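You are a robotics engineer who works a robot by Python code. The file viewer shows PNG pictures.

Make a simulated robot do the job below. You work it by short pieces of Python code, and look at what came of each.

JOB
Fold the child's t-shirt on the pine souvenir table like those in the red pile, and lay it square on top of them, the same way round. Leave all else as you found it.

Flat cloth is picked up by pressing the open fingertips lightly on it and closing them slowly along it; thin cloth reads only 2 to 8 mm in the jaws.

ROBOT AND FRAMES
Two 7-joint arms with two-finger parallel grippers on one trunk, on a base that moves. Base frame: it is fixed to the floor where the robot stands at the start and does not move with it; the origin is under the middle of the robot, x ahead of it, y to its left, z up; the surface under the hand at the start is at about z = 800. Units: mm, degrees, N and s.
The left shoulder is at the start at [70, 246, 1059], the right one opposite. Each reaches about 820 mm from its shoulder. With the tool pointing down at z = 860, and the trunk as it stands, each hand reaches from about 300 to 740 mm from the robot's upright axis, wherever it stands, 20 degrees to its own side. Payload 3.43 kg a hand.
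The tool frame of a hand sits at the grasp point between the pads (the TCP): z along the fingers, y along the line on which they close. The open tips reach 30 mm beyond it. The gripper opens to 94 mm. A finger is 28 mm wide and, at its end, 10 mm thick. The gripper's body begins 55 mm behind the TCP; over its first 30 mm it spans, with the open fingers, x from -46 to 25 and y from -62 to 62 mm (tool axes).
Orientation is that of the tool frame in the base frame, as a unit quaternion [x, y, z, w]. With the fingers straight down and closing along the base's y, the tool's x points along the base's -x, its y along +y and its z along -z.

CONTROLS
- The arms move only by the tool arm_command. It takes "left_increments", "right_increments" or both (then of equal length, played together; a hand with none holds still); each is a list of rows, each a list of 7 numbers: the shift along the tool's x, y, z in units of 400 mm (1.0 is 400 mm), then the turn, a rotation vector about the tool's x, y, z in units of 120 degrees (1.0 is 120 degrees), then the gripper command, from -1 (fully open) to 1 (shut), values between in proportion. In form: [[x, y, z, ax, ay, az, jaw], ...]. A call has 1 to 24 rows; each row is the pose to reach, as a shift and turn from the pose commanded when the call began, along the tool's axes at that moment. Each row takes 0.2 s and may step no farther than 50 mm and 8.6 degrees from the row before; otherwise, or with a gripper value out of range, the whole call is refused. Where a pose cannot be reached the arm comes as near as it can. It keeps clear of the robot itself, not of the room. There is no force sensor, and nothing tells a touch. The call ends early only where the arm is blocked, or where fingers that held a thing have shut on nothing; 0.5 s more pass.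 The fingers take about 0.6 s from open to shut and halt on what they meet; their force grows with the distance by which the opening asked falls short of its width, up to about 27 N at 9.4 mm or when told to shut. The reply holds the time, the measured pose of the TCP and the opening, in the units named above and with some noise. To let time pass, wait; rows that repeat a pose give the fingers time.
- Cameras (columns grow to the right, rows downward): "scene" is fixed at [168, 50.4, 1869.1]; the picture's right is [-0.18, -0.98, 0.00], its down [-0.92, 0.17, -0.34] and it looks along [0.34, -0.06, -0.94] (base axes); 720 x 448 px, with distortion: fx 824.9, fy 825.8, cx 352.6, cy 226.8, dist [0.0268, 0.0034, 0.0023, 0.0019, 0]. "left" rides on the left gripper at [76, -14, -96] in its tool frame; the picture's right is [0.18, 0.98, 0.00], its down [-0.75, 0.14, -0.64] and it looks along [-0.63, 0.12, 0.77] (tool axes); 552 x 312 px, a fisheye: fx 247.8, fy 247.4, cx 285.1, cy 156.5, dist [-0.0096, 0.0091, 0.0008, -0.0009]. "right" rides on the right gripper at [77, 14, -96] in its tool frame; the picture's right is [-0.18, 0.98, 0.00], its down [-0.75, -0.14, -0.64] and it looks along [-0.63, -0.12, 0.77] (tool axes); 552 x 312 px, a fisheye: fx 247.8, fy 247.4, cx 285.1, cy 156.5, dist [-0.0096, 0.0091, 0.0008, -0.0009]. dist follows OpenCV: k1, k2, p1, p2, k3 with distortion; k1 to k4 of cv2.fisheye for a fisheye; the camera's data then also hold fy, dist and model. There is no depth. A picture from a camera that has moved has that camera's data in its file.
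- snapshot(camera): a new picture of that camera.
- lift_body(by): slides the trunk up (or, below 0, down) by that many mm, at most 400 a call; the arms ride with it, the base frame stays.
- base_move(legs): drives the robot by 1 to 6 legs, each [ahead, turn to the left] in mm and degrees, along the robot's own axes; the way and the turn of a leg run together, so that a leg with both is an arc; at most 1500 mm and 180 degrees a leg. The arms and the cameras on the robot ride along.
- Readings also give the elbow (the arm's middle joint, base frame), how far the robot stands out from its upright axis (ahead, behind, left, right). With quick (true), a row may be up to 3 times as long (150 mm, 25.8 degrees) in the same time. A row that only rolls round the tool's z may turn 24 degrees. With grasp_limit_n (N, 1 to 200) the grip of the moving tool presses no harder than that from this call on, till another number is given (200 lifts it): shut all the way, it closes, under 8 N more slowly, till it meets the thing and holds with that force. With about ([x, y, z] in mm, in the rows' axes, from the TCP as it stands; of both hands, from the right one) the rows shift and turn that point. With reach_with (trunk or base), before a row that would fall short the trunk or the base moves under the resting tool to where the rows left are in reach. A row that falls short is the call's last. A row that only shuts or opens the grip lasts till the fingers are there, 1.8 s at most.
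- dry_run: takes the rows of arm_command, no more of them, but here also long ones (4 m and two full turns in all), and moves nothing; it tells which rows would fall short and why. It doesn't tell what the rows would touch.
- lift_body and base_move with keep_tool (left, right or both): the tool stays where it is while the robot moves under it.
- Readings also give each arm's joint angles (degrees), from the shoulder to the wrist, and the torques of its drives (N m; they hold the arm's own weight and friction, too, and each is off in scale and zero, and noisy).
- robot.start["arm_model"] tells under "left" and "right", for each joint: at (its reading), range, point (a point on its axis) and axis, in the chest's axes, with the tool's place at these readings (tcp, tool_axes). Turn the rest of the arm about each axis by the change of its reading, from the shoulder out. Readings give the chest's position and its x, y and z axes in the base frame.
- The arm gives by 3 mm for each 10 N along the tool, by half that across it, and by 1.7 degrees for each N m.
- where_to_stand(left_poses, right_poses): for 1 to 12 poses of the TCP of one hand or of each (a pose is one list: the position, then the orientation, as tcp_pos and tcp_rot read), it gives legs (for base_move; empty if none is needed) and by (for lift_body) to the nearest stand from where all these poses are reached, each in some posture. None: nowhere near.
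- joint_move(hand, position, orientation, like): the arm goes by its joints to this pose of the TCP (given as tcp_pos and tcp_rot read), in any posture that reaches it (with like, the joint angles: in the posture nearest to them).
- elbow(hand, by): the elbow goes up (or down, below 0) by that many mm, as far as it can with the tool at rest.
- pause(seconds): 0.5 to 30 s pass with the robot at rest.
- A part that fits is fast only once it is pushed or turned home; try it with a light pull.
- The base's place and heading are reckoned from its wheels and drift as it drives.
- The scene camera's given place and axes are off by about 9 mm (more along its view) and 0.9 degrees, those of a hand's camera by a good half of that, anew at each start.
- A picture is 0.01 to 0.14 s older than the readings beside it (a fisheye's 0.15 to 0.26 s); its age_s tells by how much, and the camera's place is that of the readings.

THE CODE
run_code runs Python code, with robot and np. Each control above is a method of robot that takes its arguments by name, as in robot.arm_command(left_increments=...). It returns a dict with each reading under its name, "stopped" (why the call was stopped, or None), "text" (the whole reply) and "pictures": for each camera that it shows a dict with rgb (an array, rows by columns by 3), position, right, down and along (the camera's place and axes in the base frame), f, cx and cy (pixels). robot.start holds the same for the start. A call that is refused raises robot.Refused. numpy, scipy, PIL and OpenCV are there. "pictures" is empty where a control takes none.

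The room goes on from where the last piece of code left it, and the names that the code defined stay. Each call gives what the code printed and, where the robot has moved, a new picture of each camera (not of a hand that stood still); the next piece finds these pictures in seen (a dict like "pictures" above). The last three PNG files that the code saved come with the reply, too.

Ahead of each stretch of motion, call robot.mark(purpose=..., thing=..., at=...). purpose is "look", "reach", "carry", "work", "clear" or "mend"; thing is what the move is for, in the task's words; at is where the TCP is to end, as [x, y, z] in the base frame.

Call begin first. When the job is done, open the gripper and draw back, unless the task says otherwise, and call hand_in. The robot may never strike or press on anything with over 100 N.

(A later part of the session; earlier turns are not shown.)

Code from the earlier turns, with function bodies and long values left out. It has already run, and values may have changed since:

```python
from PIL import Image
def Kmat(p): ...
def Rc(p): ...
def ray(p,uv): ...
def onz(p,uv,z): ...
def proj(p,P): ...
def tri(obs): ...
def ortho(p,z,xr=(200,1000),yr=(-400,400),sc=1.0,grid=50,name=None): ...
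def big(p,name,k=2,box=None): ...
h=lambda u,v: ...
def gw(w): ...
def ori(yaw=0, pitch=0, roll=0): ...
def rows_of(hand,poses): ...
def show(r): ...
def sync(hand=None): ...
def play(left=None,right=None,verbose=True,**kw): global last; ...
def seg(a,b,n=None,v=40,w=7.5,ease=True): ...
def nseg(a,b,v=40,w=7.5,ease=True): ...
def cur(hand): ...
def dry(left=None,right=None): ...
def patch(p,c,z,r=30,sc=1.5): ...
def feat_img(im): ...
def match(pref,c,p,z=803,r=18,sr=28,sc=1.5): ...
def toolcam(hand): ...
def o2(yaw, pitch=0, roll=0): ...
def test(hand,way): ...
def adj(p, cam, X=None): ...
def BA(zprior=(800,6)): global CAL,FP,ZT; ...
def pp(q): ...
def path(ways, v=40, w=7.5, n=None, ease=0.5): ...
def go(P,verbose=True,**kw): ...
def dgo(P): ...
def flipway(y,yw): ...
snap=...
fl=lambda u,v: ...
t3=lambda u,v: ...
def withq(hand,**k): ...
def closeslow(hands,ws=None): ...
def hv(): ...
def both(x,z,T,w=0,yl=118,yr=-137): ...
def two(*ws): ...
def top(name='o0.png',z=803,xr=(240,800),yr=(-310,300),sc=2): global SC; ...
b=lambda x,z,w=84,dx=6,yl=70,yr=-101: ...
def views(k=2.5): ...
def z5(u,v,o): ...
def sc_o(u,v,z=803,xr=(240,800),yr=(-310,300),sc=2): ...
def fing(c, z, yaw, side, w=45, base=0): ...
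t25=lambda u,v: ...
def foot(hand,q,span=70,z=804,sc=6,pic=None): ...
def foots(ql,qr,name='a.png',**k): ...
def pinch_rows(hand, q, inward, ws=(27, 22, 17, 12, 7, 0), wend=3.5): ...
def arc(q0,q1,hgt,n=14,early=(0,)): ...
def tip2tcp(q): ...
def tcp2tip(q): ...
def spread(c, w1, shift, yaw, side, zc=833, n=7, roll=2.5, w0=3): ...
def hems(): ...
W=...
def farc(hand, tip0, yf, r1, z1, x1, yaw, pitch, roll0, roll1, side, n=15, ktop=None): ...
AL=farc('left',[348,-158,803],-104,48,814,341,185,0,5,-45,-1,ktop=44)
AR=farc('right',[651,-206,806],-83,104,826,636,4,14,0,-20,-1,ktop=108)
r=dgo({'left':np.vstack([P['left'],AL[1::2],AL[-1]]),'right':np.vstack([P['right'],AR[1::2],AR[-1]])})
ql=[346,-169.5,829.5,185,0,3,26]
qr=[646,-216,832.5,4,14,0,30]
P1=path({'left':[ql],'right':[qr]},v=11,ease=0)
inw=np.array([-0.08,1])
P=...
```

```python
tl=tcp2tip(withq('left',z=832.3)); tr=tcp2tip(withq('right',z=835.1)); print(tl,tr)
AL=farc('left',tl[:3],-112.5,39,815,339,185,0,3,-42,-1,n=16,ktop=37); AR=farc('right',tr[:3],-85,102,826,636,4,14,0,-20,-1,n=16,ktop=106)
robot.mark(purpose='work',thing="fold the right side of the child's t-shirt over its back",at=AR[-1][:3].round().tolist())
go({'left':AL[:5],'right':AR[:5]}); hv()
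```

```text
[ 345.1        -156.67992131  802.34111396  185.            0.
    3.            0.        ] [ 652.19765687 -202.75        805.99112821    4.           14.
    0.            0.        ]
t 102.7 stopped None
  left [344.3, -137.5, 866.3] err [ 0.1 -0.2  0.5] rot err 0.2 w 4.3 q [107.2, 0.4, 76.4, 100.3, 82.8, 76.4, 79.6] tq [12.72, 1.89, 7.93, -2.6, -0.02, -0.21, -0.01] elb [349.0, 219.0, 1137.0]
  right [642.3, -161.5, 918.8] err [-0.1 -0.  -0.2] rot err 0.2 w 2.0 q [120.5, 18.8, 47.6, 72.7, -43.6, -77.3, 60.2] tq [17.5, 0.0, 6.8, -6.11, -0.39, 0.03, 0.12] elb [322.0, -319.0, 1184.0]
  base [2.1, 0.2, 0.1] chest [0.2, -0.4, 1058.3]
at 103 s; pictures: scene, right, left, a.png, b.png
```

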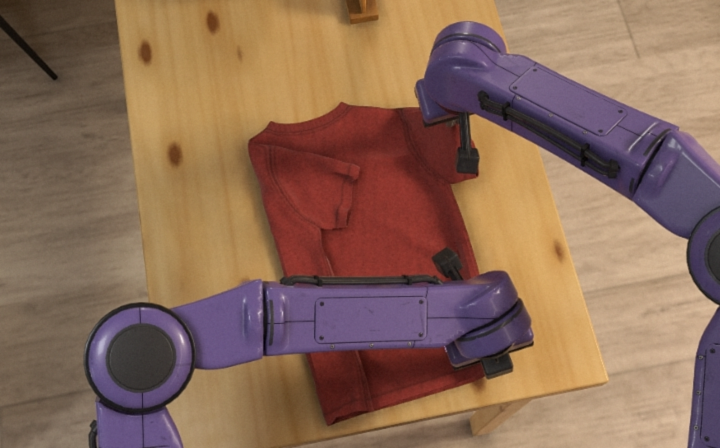

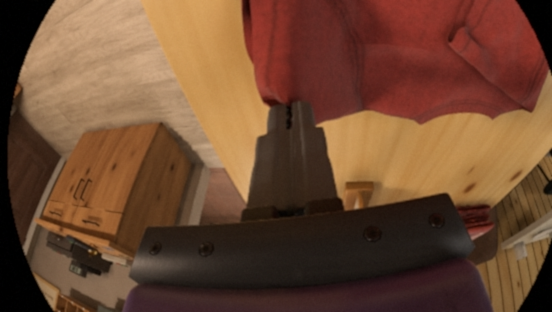

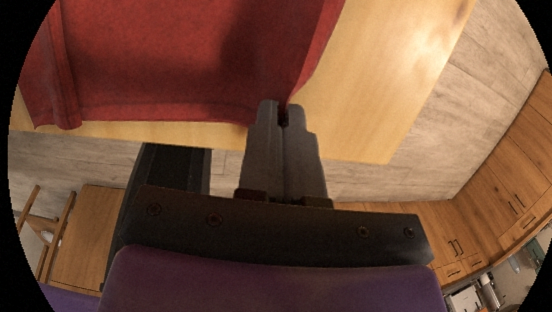

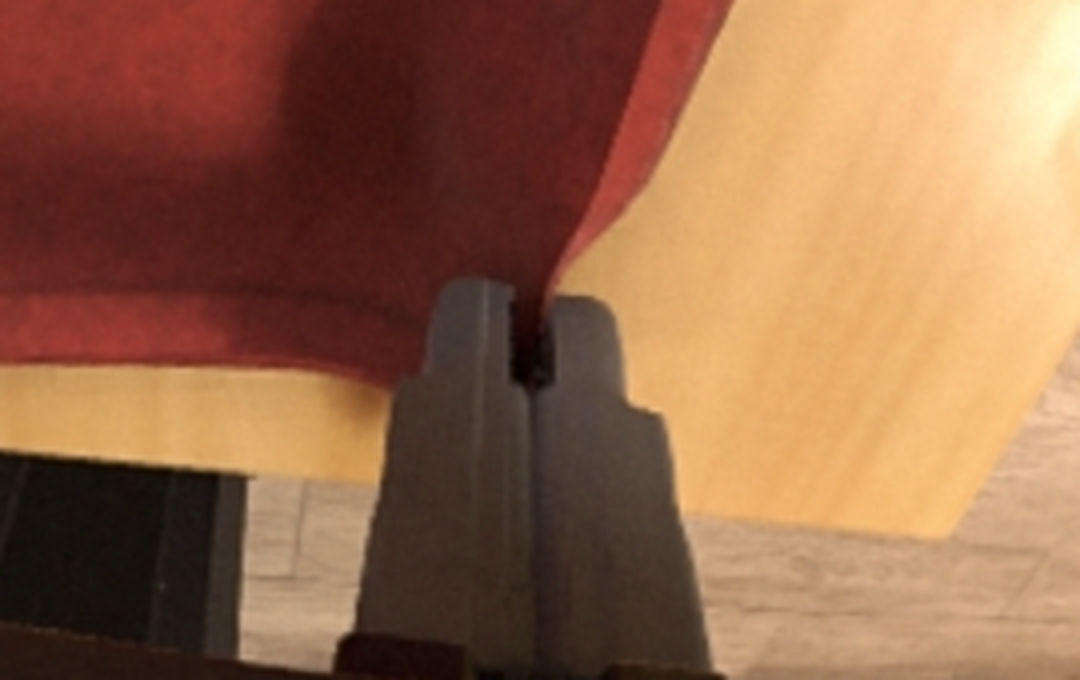

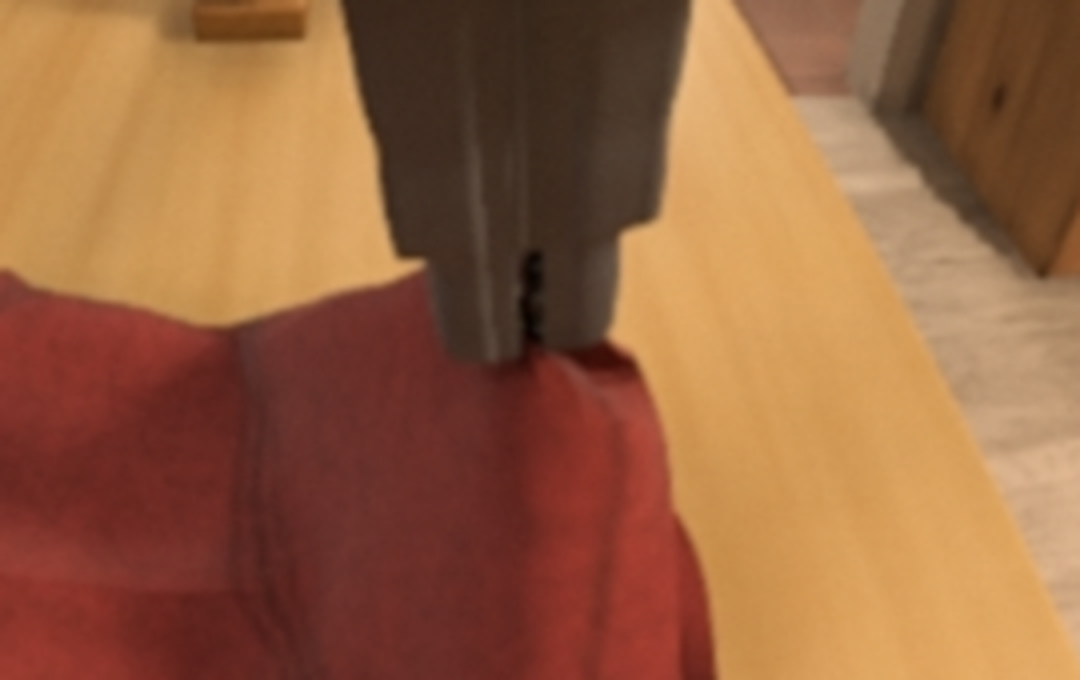

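```python
P={'left':AL[5:],'right':AR[5:]}
r=dgo(P)
if 'every row' in r['text']:
    go(P); top()
    Image.fromarray(np.hstack([ortho(adj(snap('left'),'left'),810,(290,440),(-150,10),5,grid=20)[:750,:800],ortho(adj(snap('right'),'right'),812,(580,730),(-110,50),5,grid=20)[:750,:800]])).save('a.png')
```

```text
every row is in reach
t 105.4 stopped None
  left [338.9, -54.2, 837.7] err [-0.2  0.4  0.4] rot err 0.3 w 4.1 q [91.8, 37.1, 73.7, 127.9, 69.1, 41.0, 87.1] tq [12.01, -0.15, 7.61, 0.88, -0.1, -0.7, 0.03] elb [318.0, 398.0, 1058.0]
  right [629.6, 25.5, 853.7] err [0.3 0.  0.3] rot err 0.1 w 2.0 q [101.3, -22.7, 41.7, 31.0, -33.2, -96.2, 74.7] tq [17.27, 0.95, 2.13, -7.75, -0.58, -0.04, 0.03] elb [329.0, -116.0, 1088.0]
  base [2.1, 0.2, 0.1] chest [0.1, 0.1, 1058.6]
at 105 s; pictures: scene, right, left, o0.png, a.png
```

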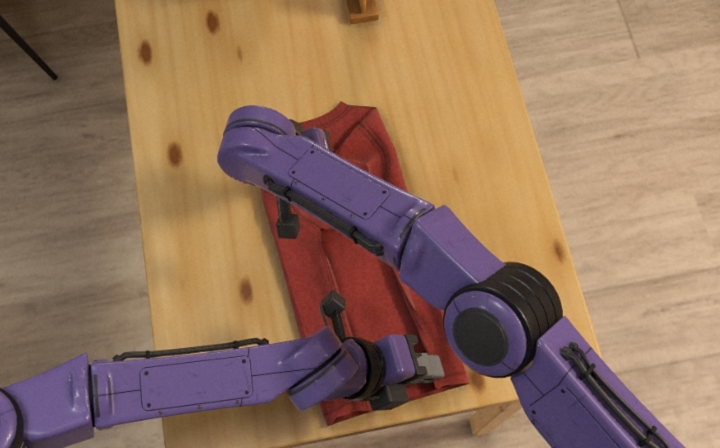

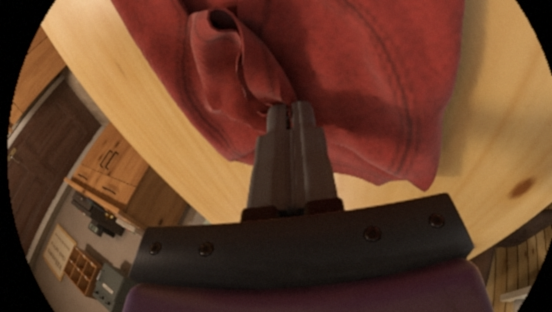

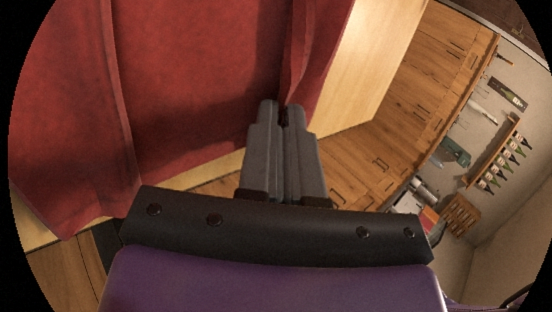

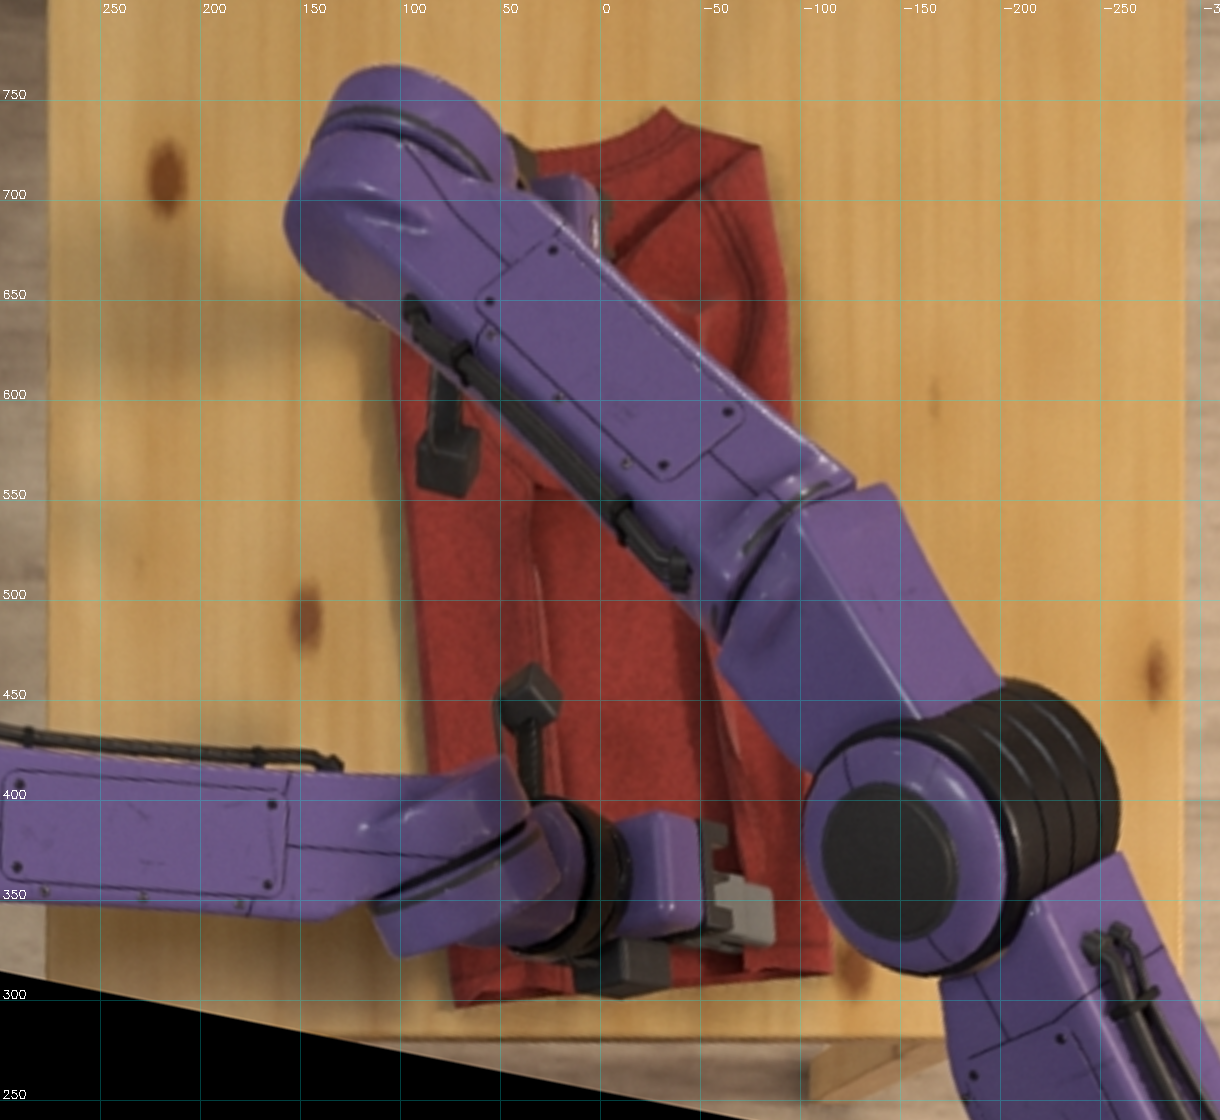

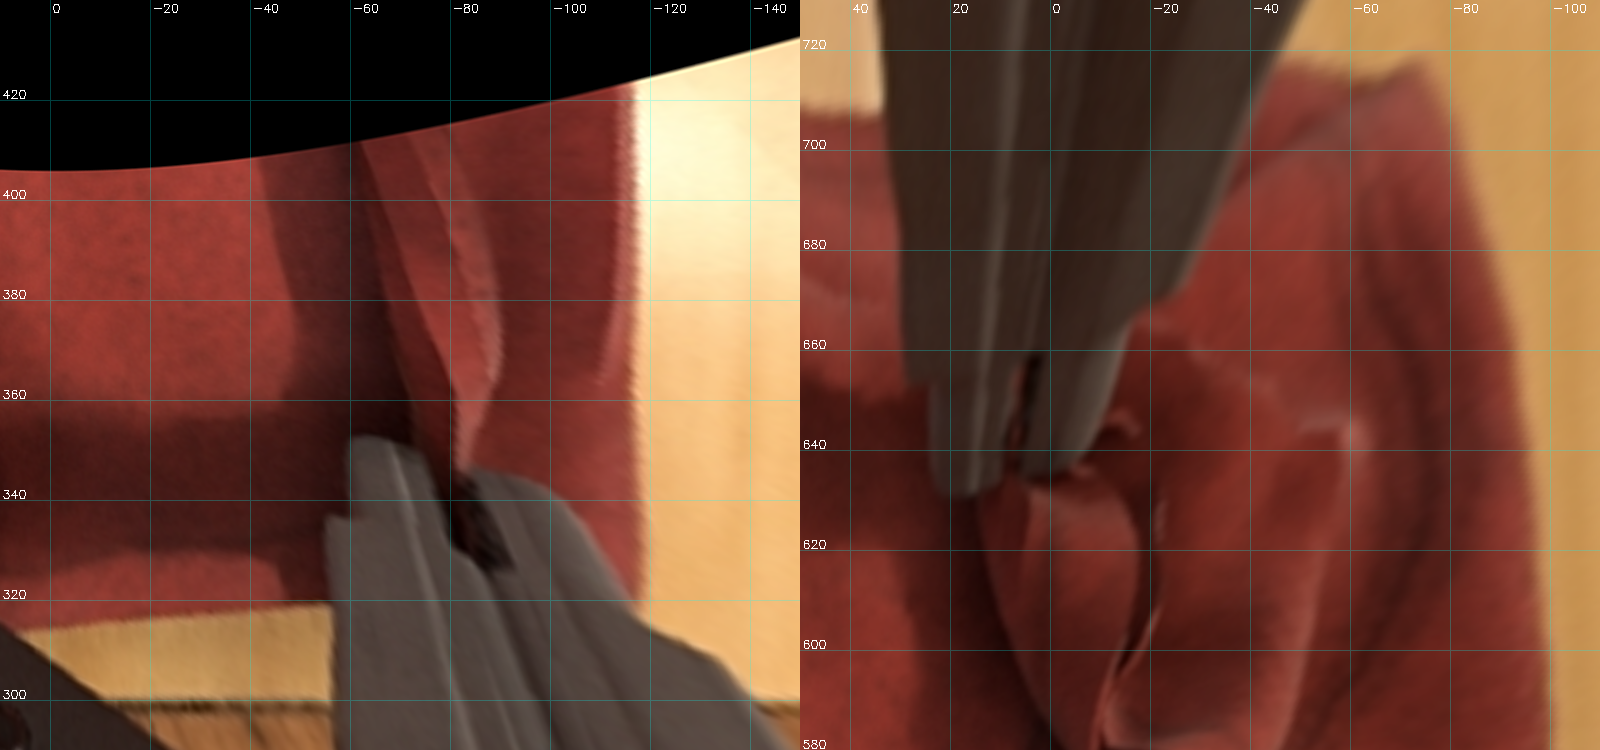

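```python
Image.fromarray(snap('right',6)['rgb'][::-1,::-1]).crop((150,140,440,312)).resize((1450,860),Image.BICUBIC).save('b.png')
big(snap('left',6),'a.png',5,(150,0,440,170))
```

```text
at 105 s; pictures: b.png, a.png
```

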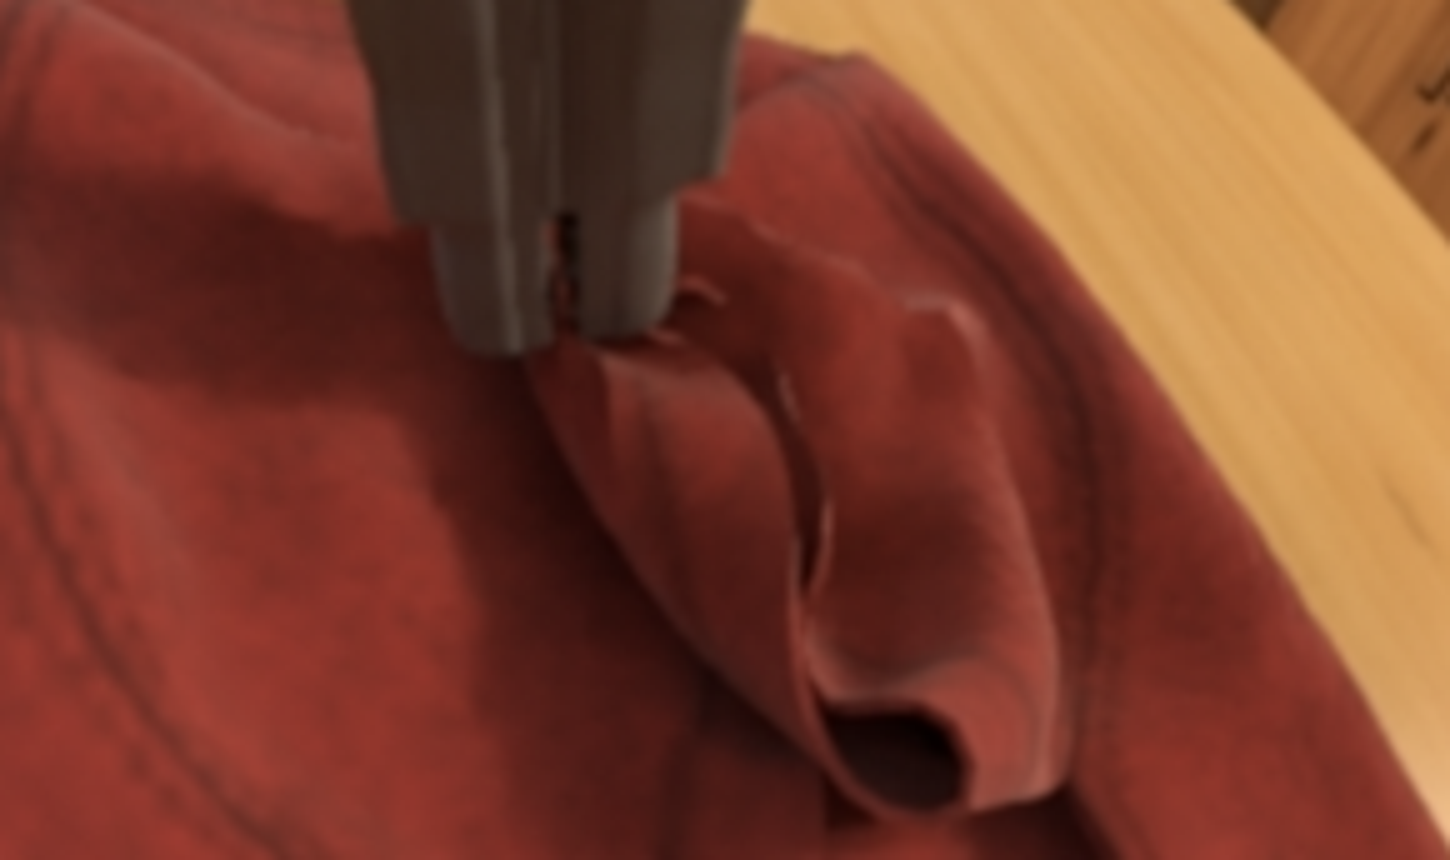

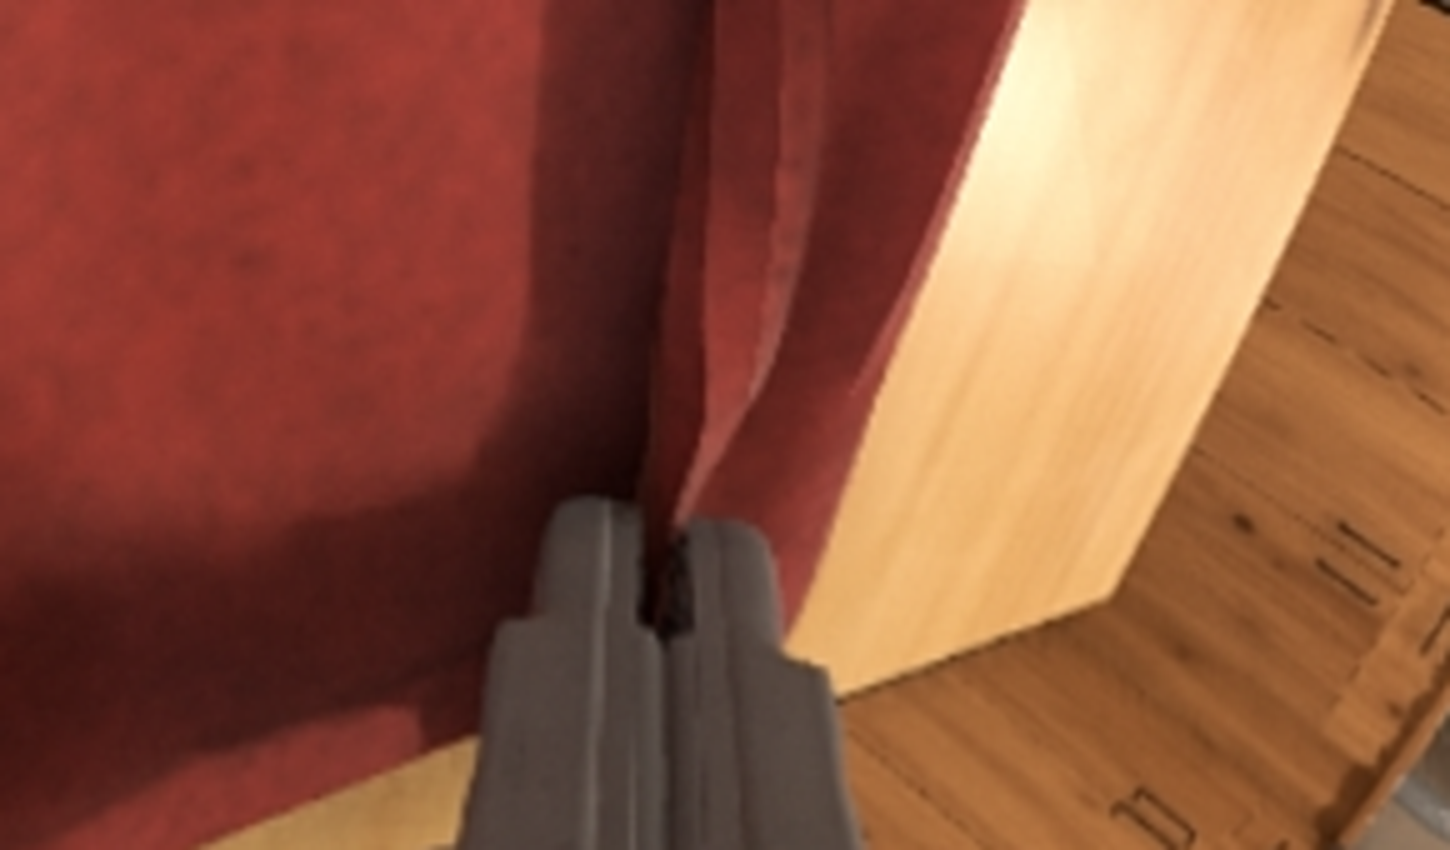

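```python
Pr=[tip2tcp(q) for q in([635,22,826,4,14,-18,0],[633,30,825,4,14,-15,0],[632,36,824,4,14,-12,0],[632,36,824,4,14,-8,16],[631,35,826,4,14,-4,32],[630,33,828,4,14,0,46])]
Pl=[tip2tcp(q) for q in([339,-73.5,814.5,185,0,-42,0],[339,-73,814,185,0,-41,0],[339,-72,814,185,0,-40,0],[339,-70,815,185,0,-36,12],[339,-68,815,185,0,-30,20],[339,-66,814,185,0,-24,26])]
P={'left':np.array(Pl),'right':np.array(Pr)}
r=dgo(P)
if 'every row' in r['text']:
    robot.mark(purpose='clear',thing="right flap of the child's t-shirt",at=[623,33,857])
    go(P); Image.fromarray(snap('right',6)['rgb'][::-1,::-1]).crop((150,140,440,312)).resize((1450,860),Image.BICUBIC).save('b.png')
    big(snap('left',6),'a.png',5,(150,0,440,170)); top()
```

```text
every row is in reach
t 107.2 stopped None
  left [339.1, -53.6, 841.4] err [ 0.1  0.2 -0. ] rot err 0.2 w 26.5 q [101.5, 25.7, 72.8, 122.9, 73.9, 59.0, 85.6] tq [13.39, -0.14, 7.71, -1.13, -0.01, -0.3, 0.0] elb [339.0, 347.0, 1105.0]
  right [622.8, 34.0, 857.3] err [0.1 1.  0.2] rot err 0.2 w 45.7 q [109.6, -6.7, 50.1, 56.0, -39.8, -72.0, 68.9] tq [17.55, 2.38, 5.42, -6.7, -0.19, 0.17, 0.04] elb [345.0, -190.0, 1137.0]
  base [2.1, 0.2, 0.1] chest [0.2, 0.5, 1058.8]
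at 107 s; pictures: scene, right, left, b.png, a.png, o0.png
```

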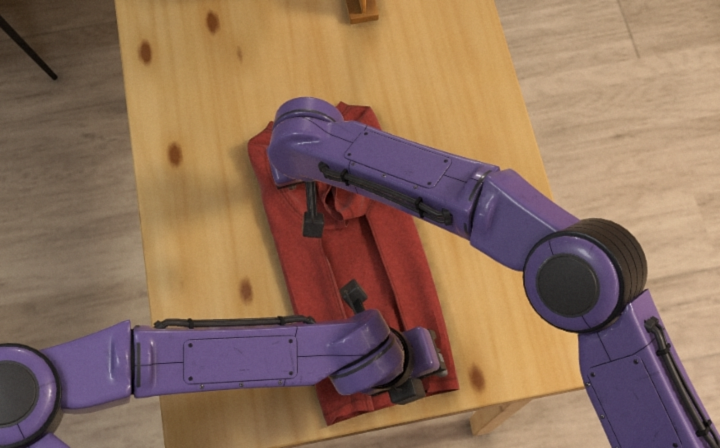

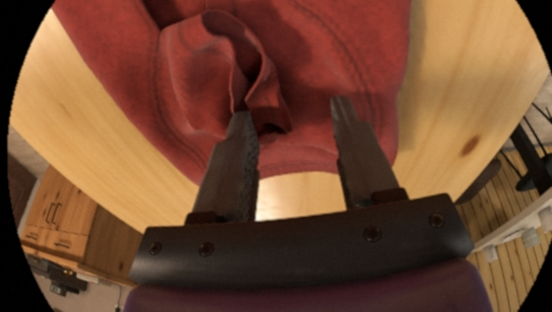

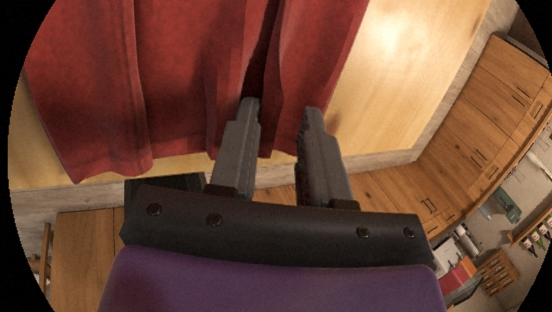

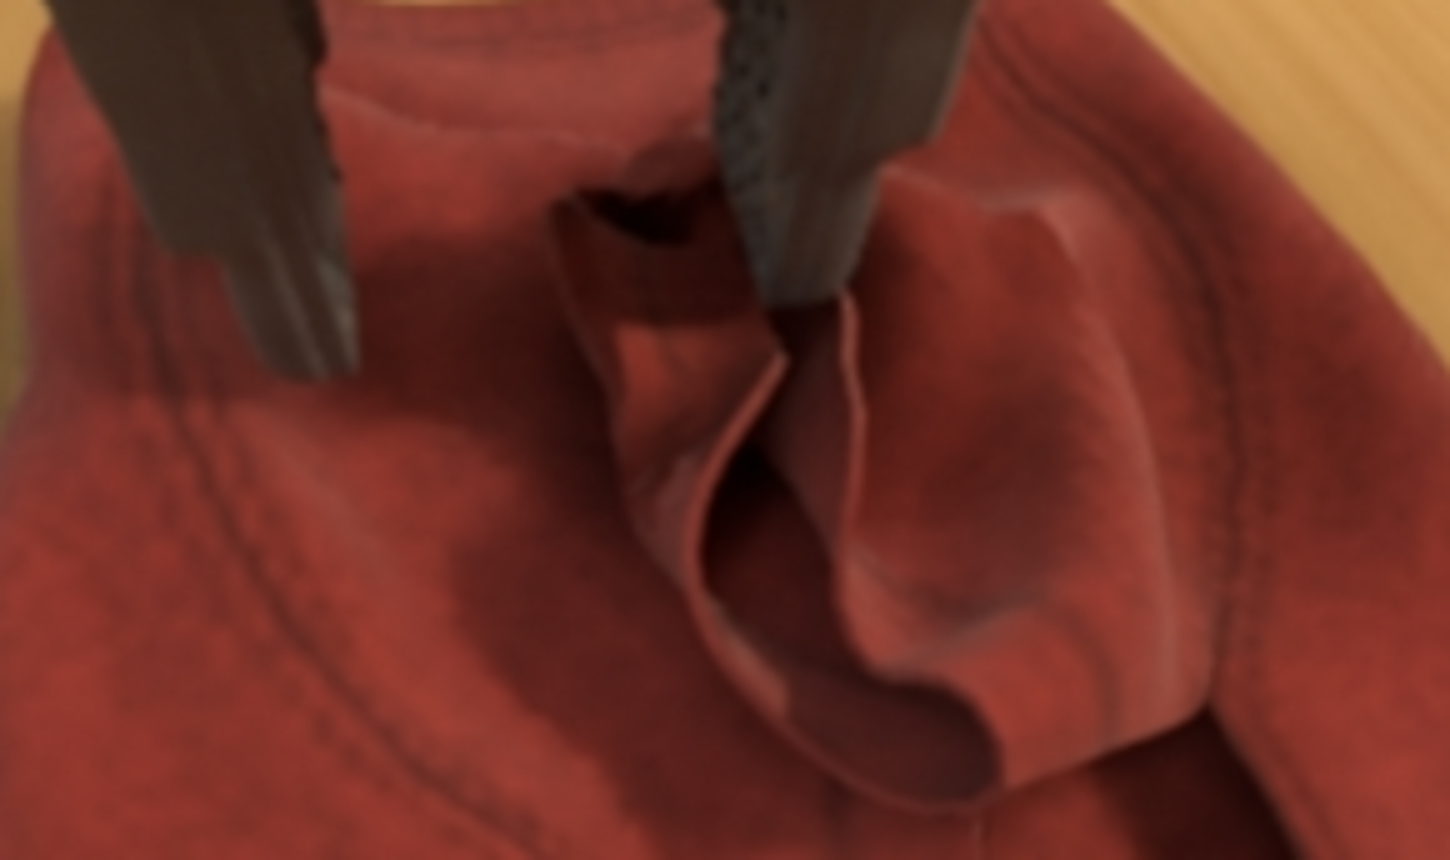

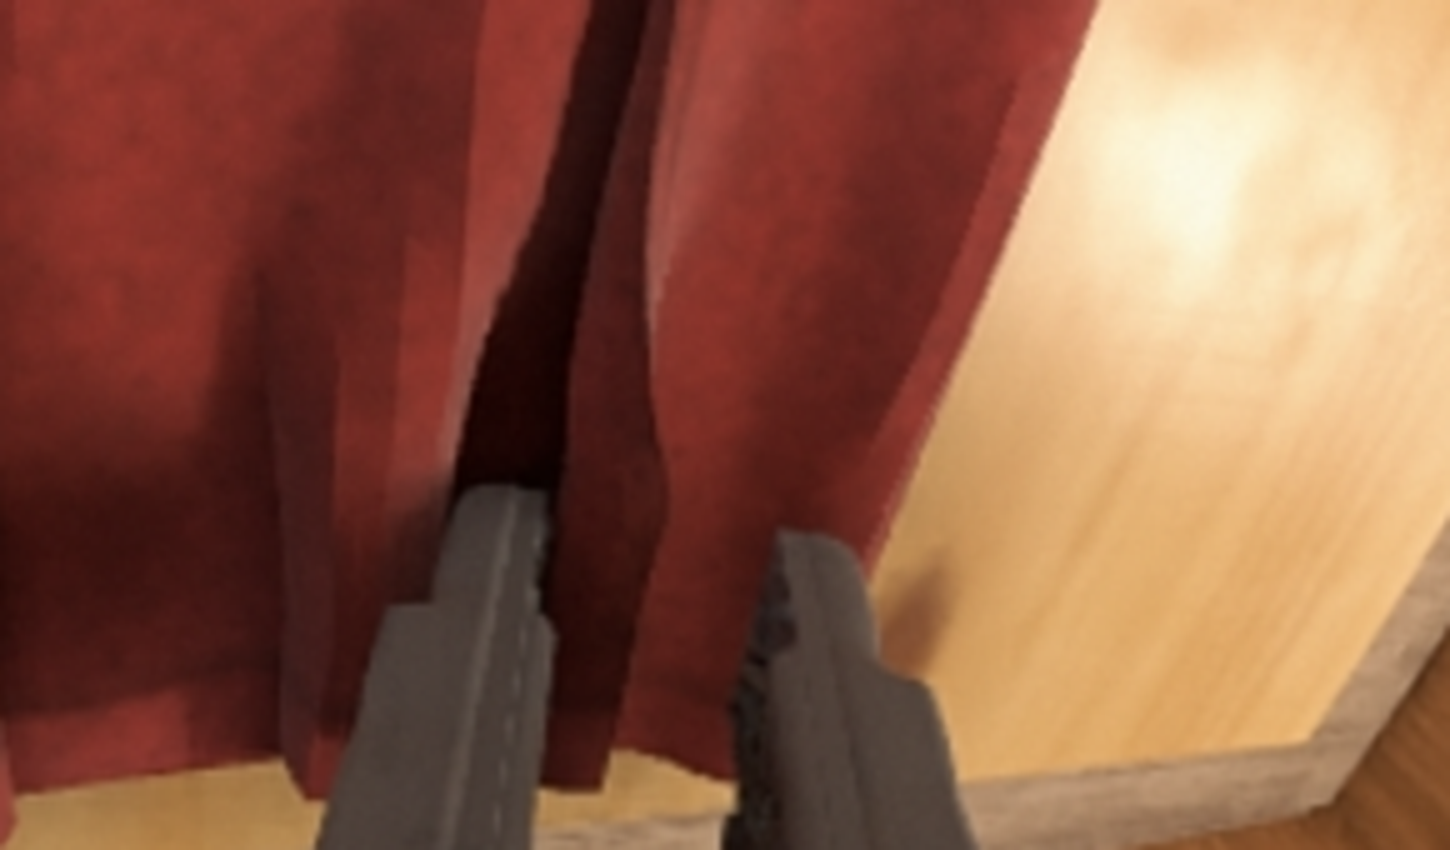

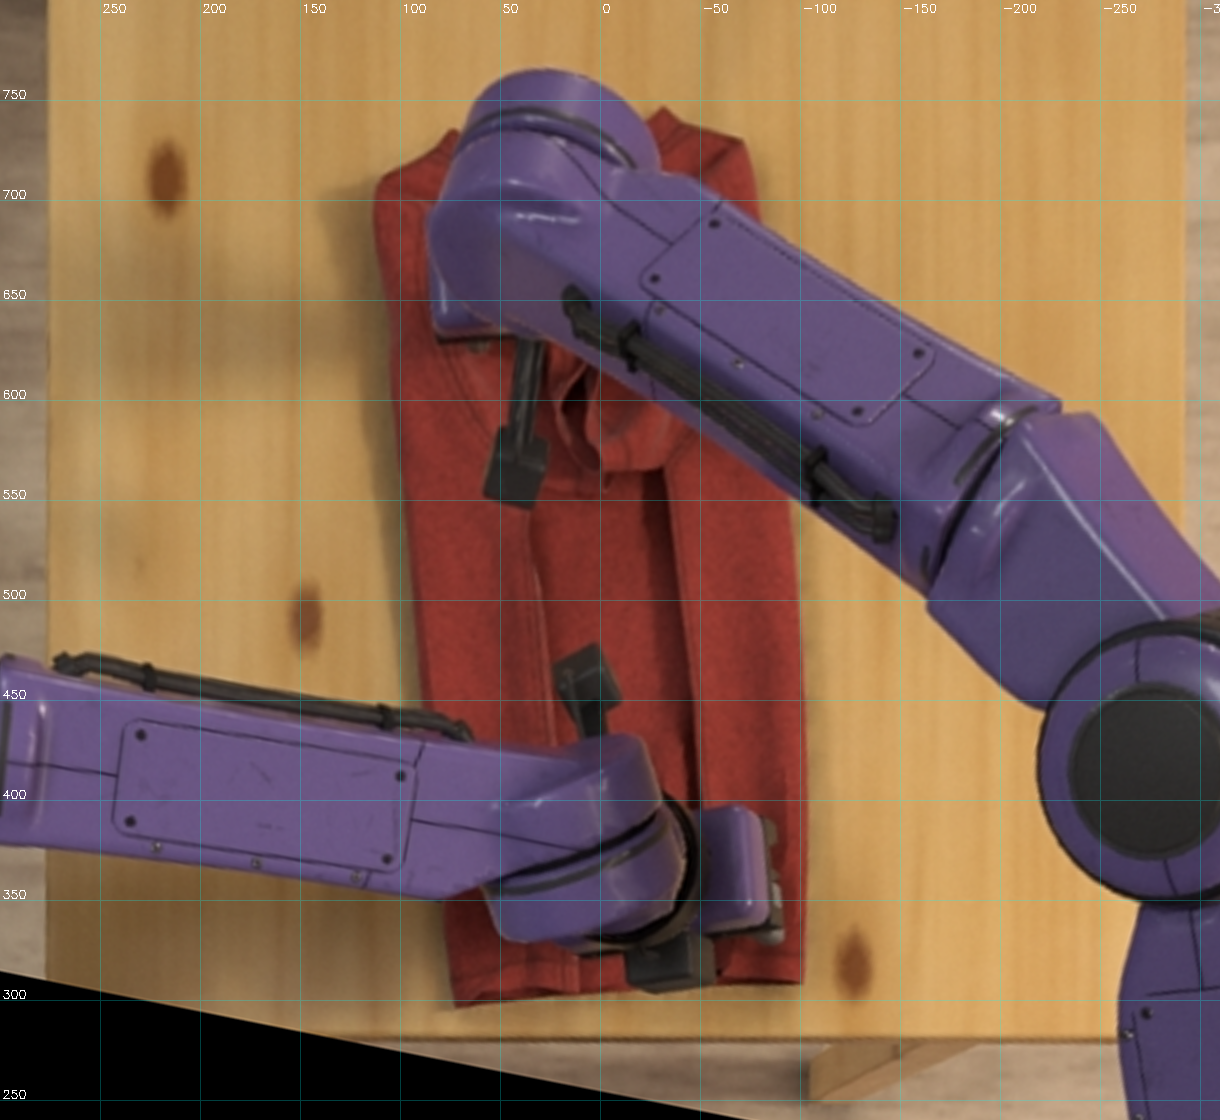

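```python
Wl=[[339,-62,826,185,0,-16,26],[336,-76,830,184,0,-6,10],[333,-88,820,183,0,0,0],[332,-90,806,183,0,0,0],[332,-90,803,183,0,0,0]]
Wr=[[627,22,843,4,14,0,36],[620,-15,848,4,14,0,12],[614,-42,838,4,14,0,0],[613,-50,827,4,14,0,0],[613,-48,824,4,14,0,0]]
P1=path({'left':[tip2tcp(q) for q in Wl],'right':[tip2tcp(q) for q in Wr]},v=16,w=7)
ts=np.linspace(0,1,10)[1:]
P2={'left':np.array([tip2tcp([332+1.5*t,-90-17*t,803,183+2*t,0,0,0]) for t in ts]),'right':np.array([tip2tcp([613+6*t,-48+128*t,824-2*min(1,3*t),4,14,0,0]) for t in ts])}
P3={'left':np.array([P2['left'][-1]+d for d in([0,0,8,0,0,0,0],[3,3,28,0,0,0,4],[10,12,55,0,0,0,10])]),'right':np.array([P2['right'][-1]+d for d in([0,4,10,0,0,0,0],[0,-4,32,0,0,0,4],[0,-30,55,0,0,0,10])])}
P={k:np.vstack([P1[k],P2[k],P3[k]]) for k in P1}; print(len(P['left']))
r=dgo(P)
if 'every row' in r['text']:
    robot.mark(purpose='mend',thing="smooth the right flap of the child's t-shirt",at=P['right'][-1][:3].round().tolist())
    go(P); views()
```

```text
20
every row is in reach
t 112.8 stopped None
  left [343.0, -95.4, 888.2] err [-0.5 -0.4  0.2] rot err 0.2 w 10.1 q [84.7, 3.9, 97.0, 102.6, 44.8, 120.9, 61.5] tq [14.28, -1.36, 8.3, 0.27, -0.04, -0.07, -0.01] elb [360.0, 237.0, 1036.0]
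  right [612.1, 49.9, 906.5] err [ 0.4 -0.1  0.4] rot err 0.1 w 10.1 q [114.1, -7.4, 53.4, 56.3, -36.3, -78.0, 71.7] tq [16.91, 1.97, 5.16, -7.09, -0.21, 0.1, 0.09] elb [337.0, -185.0, 1159.0]
  base [2.1, 0.2, 0.1] chest [0.1, -0.1, 1059.5]
at 113 s; pictures: scene, right, left, a.png, b.png, o0.png
```

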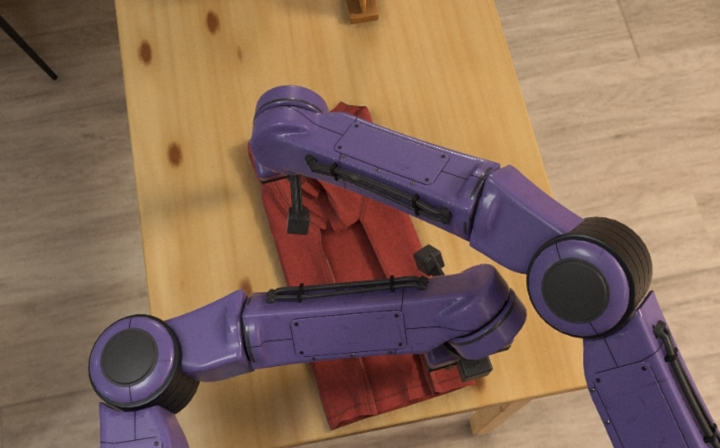

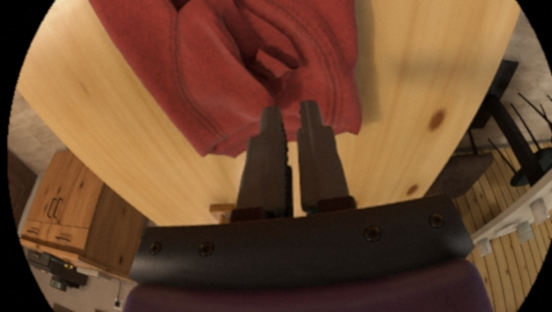

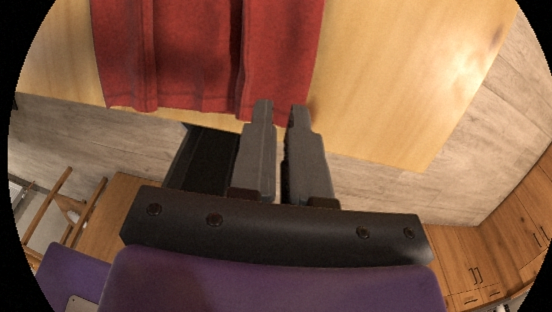

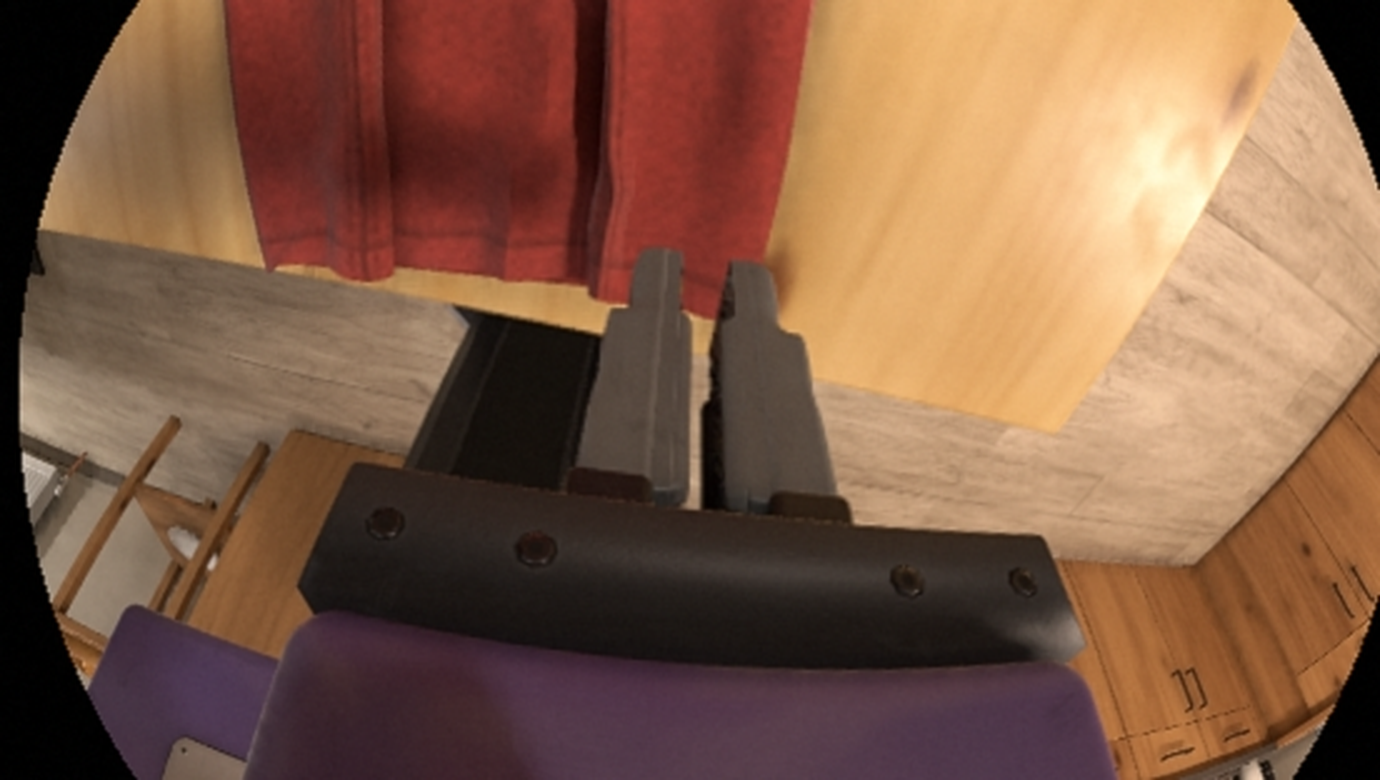

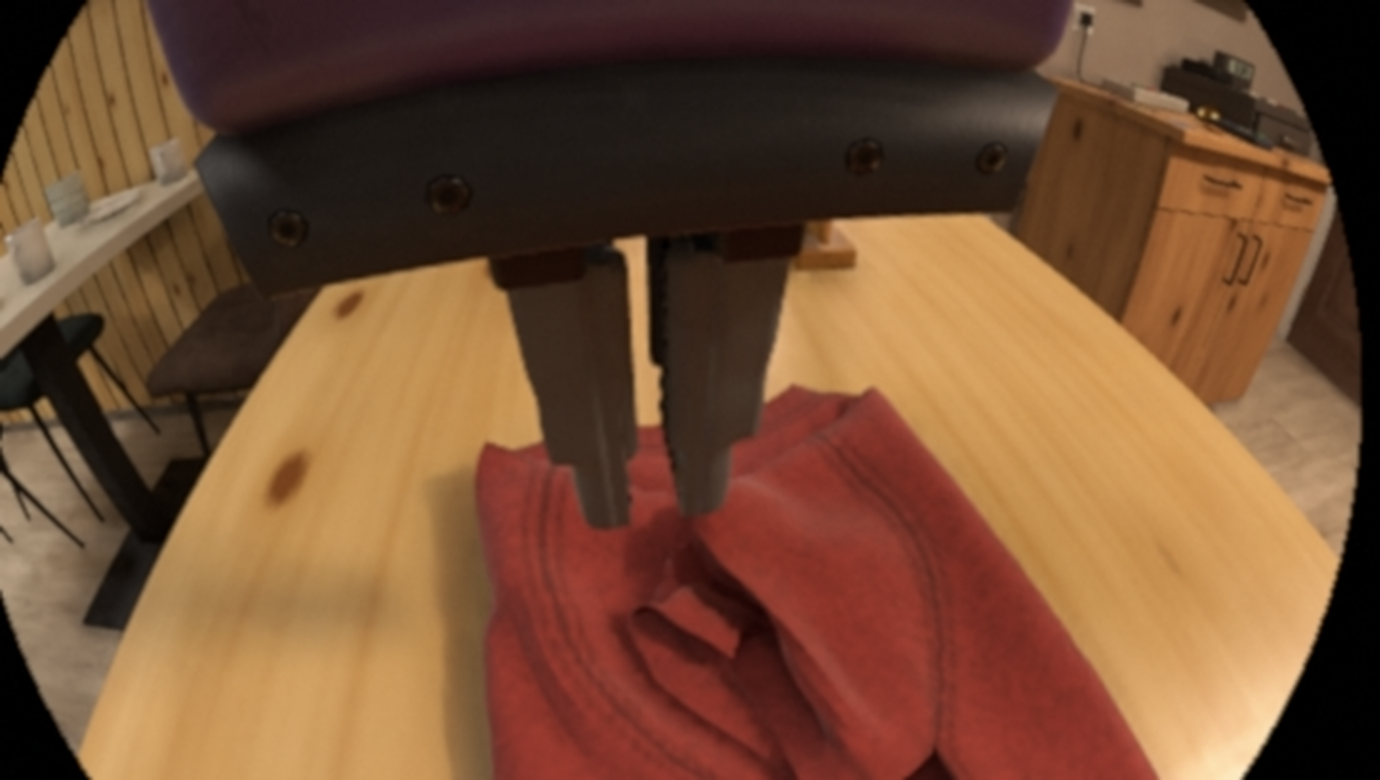

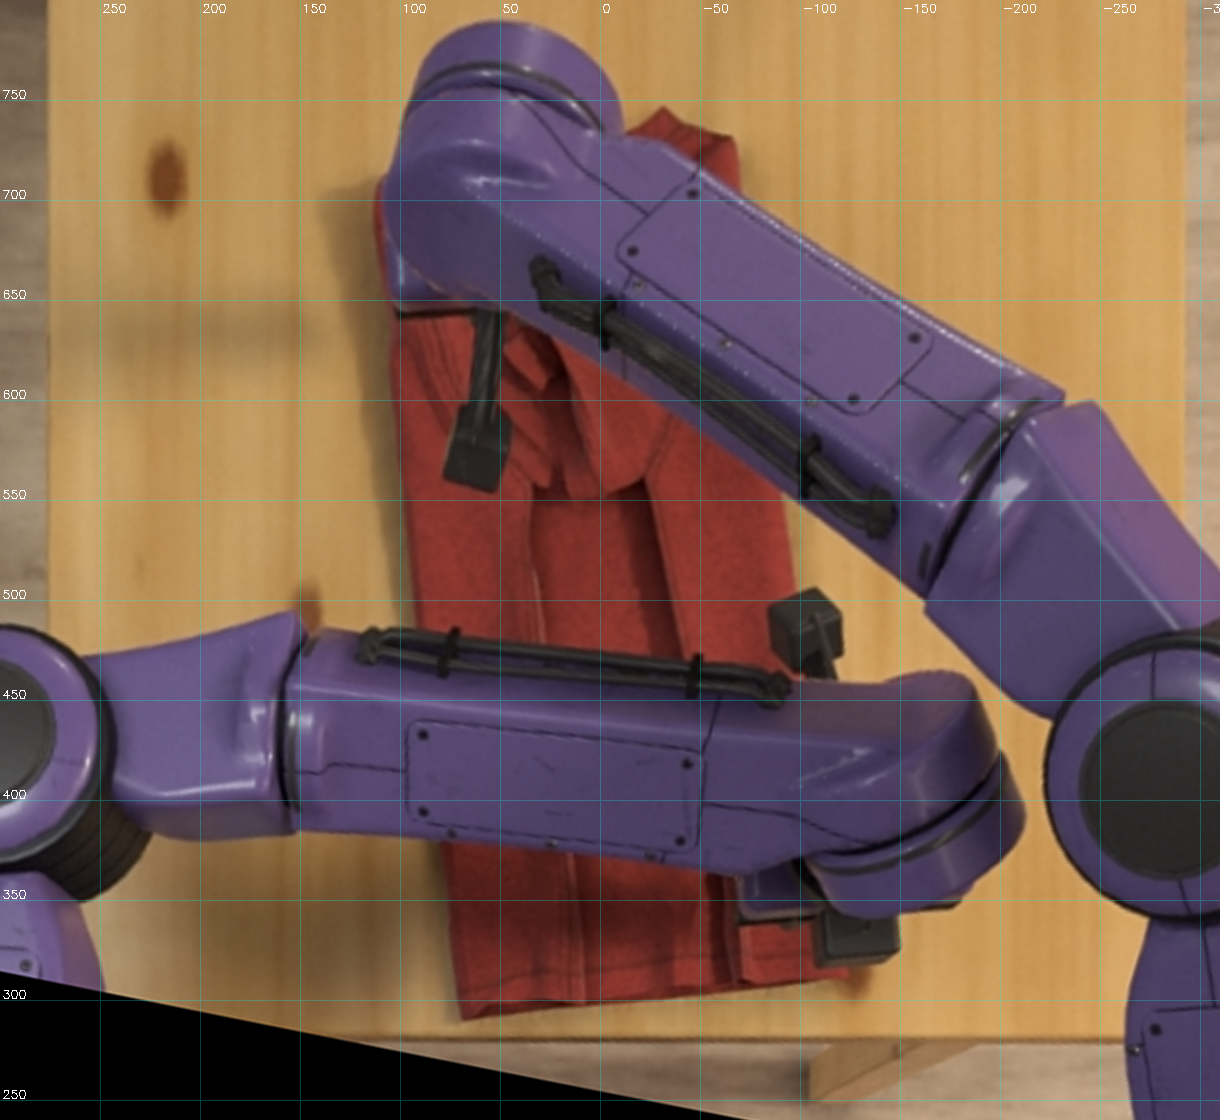

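```python
W={'left':[[370,40,910,185,2,0,25],[480,165,915,185,8,0,35],[630,185,905,185,14,0,40]],'right':[[615,-40,920,4,14,0,25],[625,-110,918,5,14,0,35],[650,-150,905,5,14,0,40]]}
P=path(W,v=42)
r=dgo(P)
if 'every row' in r['text']:
    robot.mark(purpose='reach',thing="shoulders of the child's t-shirt",at=[630,185,905])
    go(P); views()
```

```text
every row is in reach
t 116.2 stopped None
  left [629.8, 185.3, 904.8] err [-0.2  0.3 -0.2] rot err 0.2 w 40.0 q [88.8, 36.0, 96.7, 79.7, 46.0, 103.2, 16.4] tq [17.96, -0.59, 8.32, 0.61, -0.26, -0.36, 0.05] elb [321.0, 393.0, 1057.0]
  right [650.3, -149.7, 905.2] err [0.3 0.3 0.2] rot err 0.2 w 40.0 q [117.6, 19.5, 49.0, 70.8, -42.8, -72.6, 54.7] tq [17.67, -0.83, 6.85, -6.42, -0.24, 0.27, 0.03] elb [326.9, -322.0, 1172.0]
  base [2.1, 0.2, 0.1] chest [0.2, -0.0, 1059.1]
at 116 s; pictures: scene, right, left, a.png, b.png, o0.png
```

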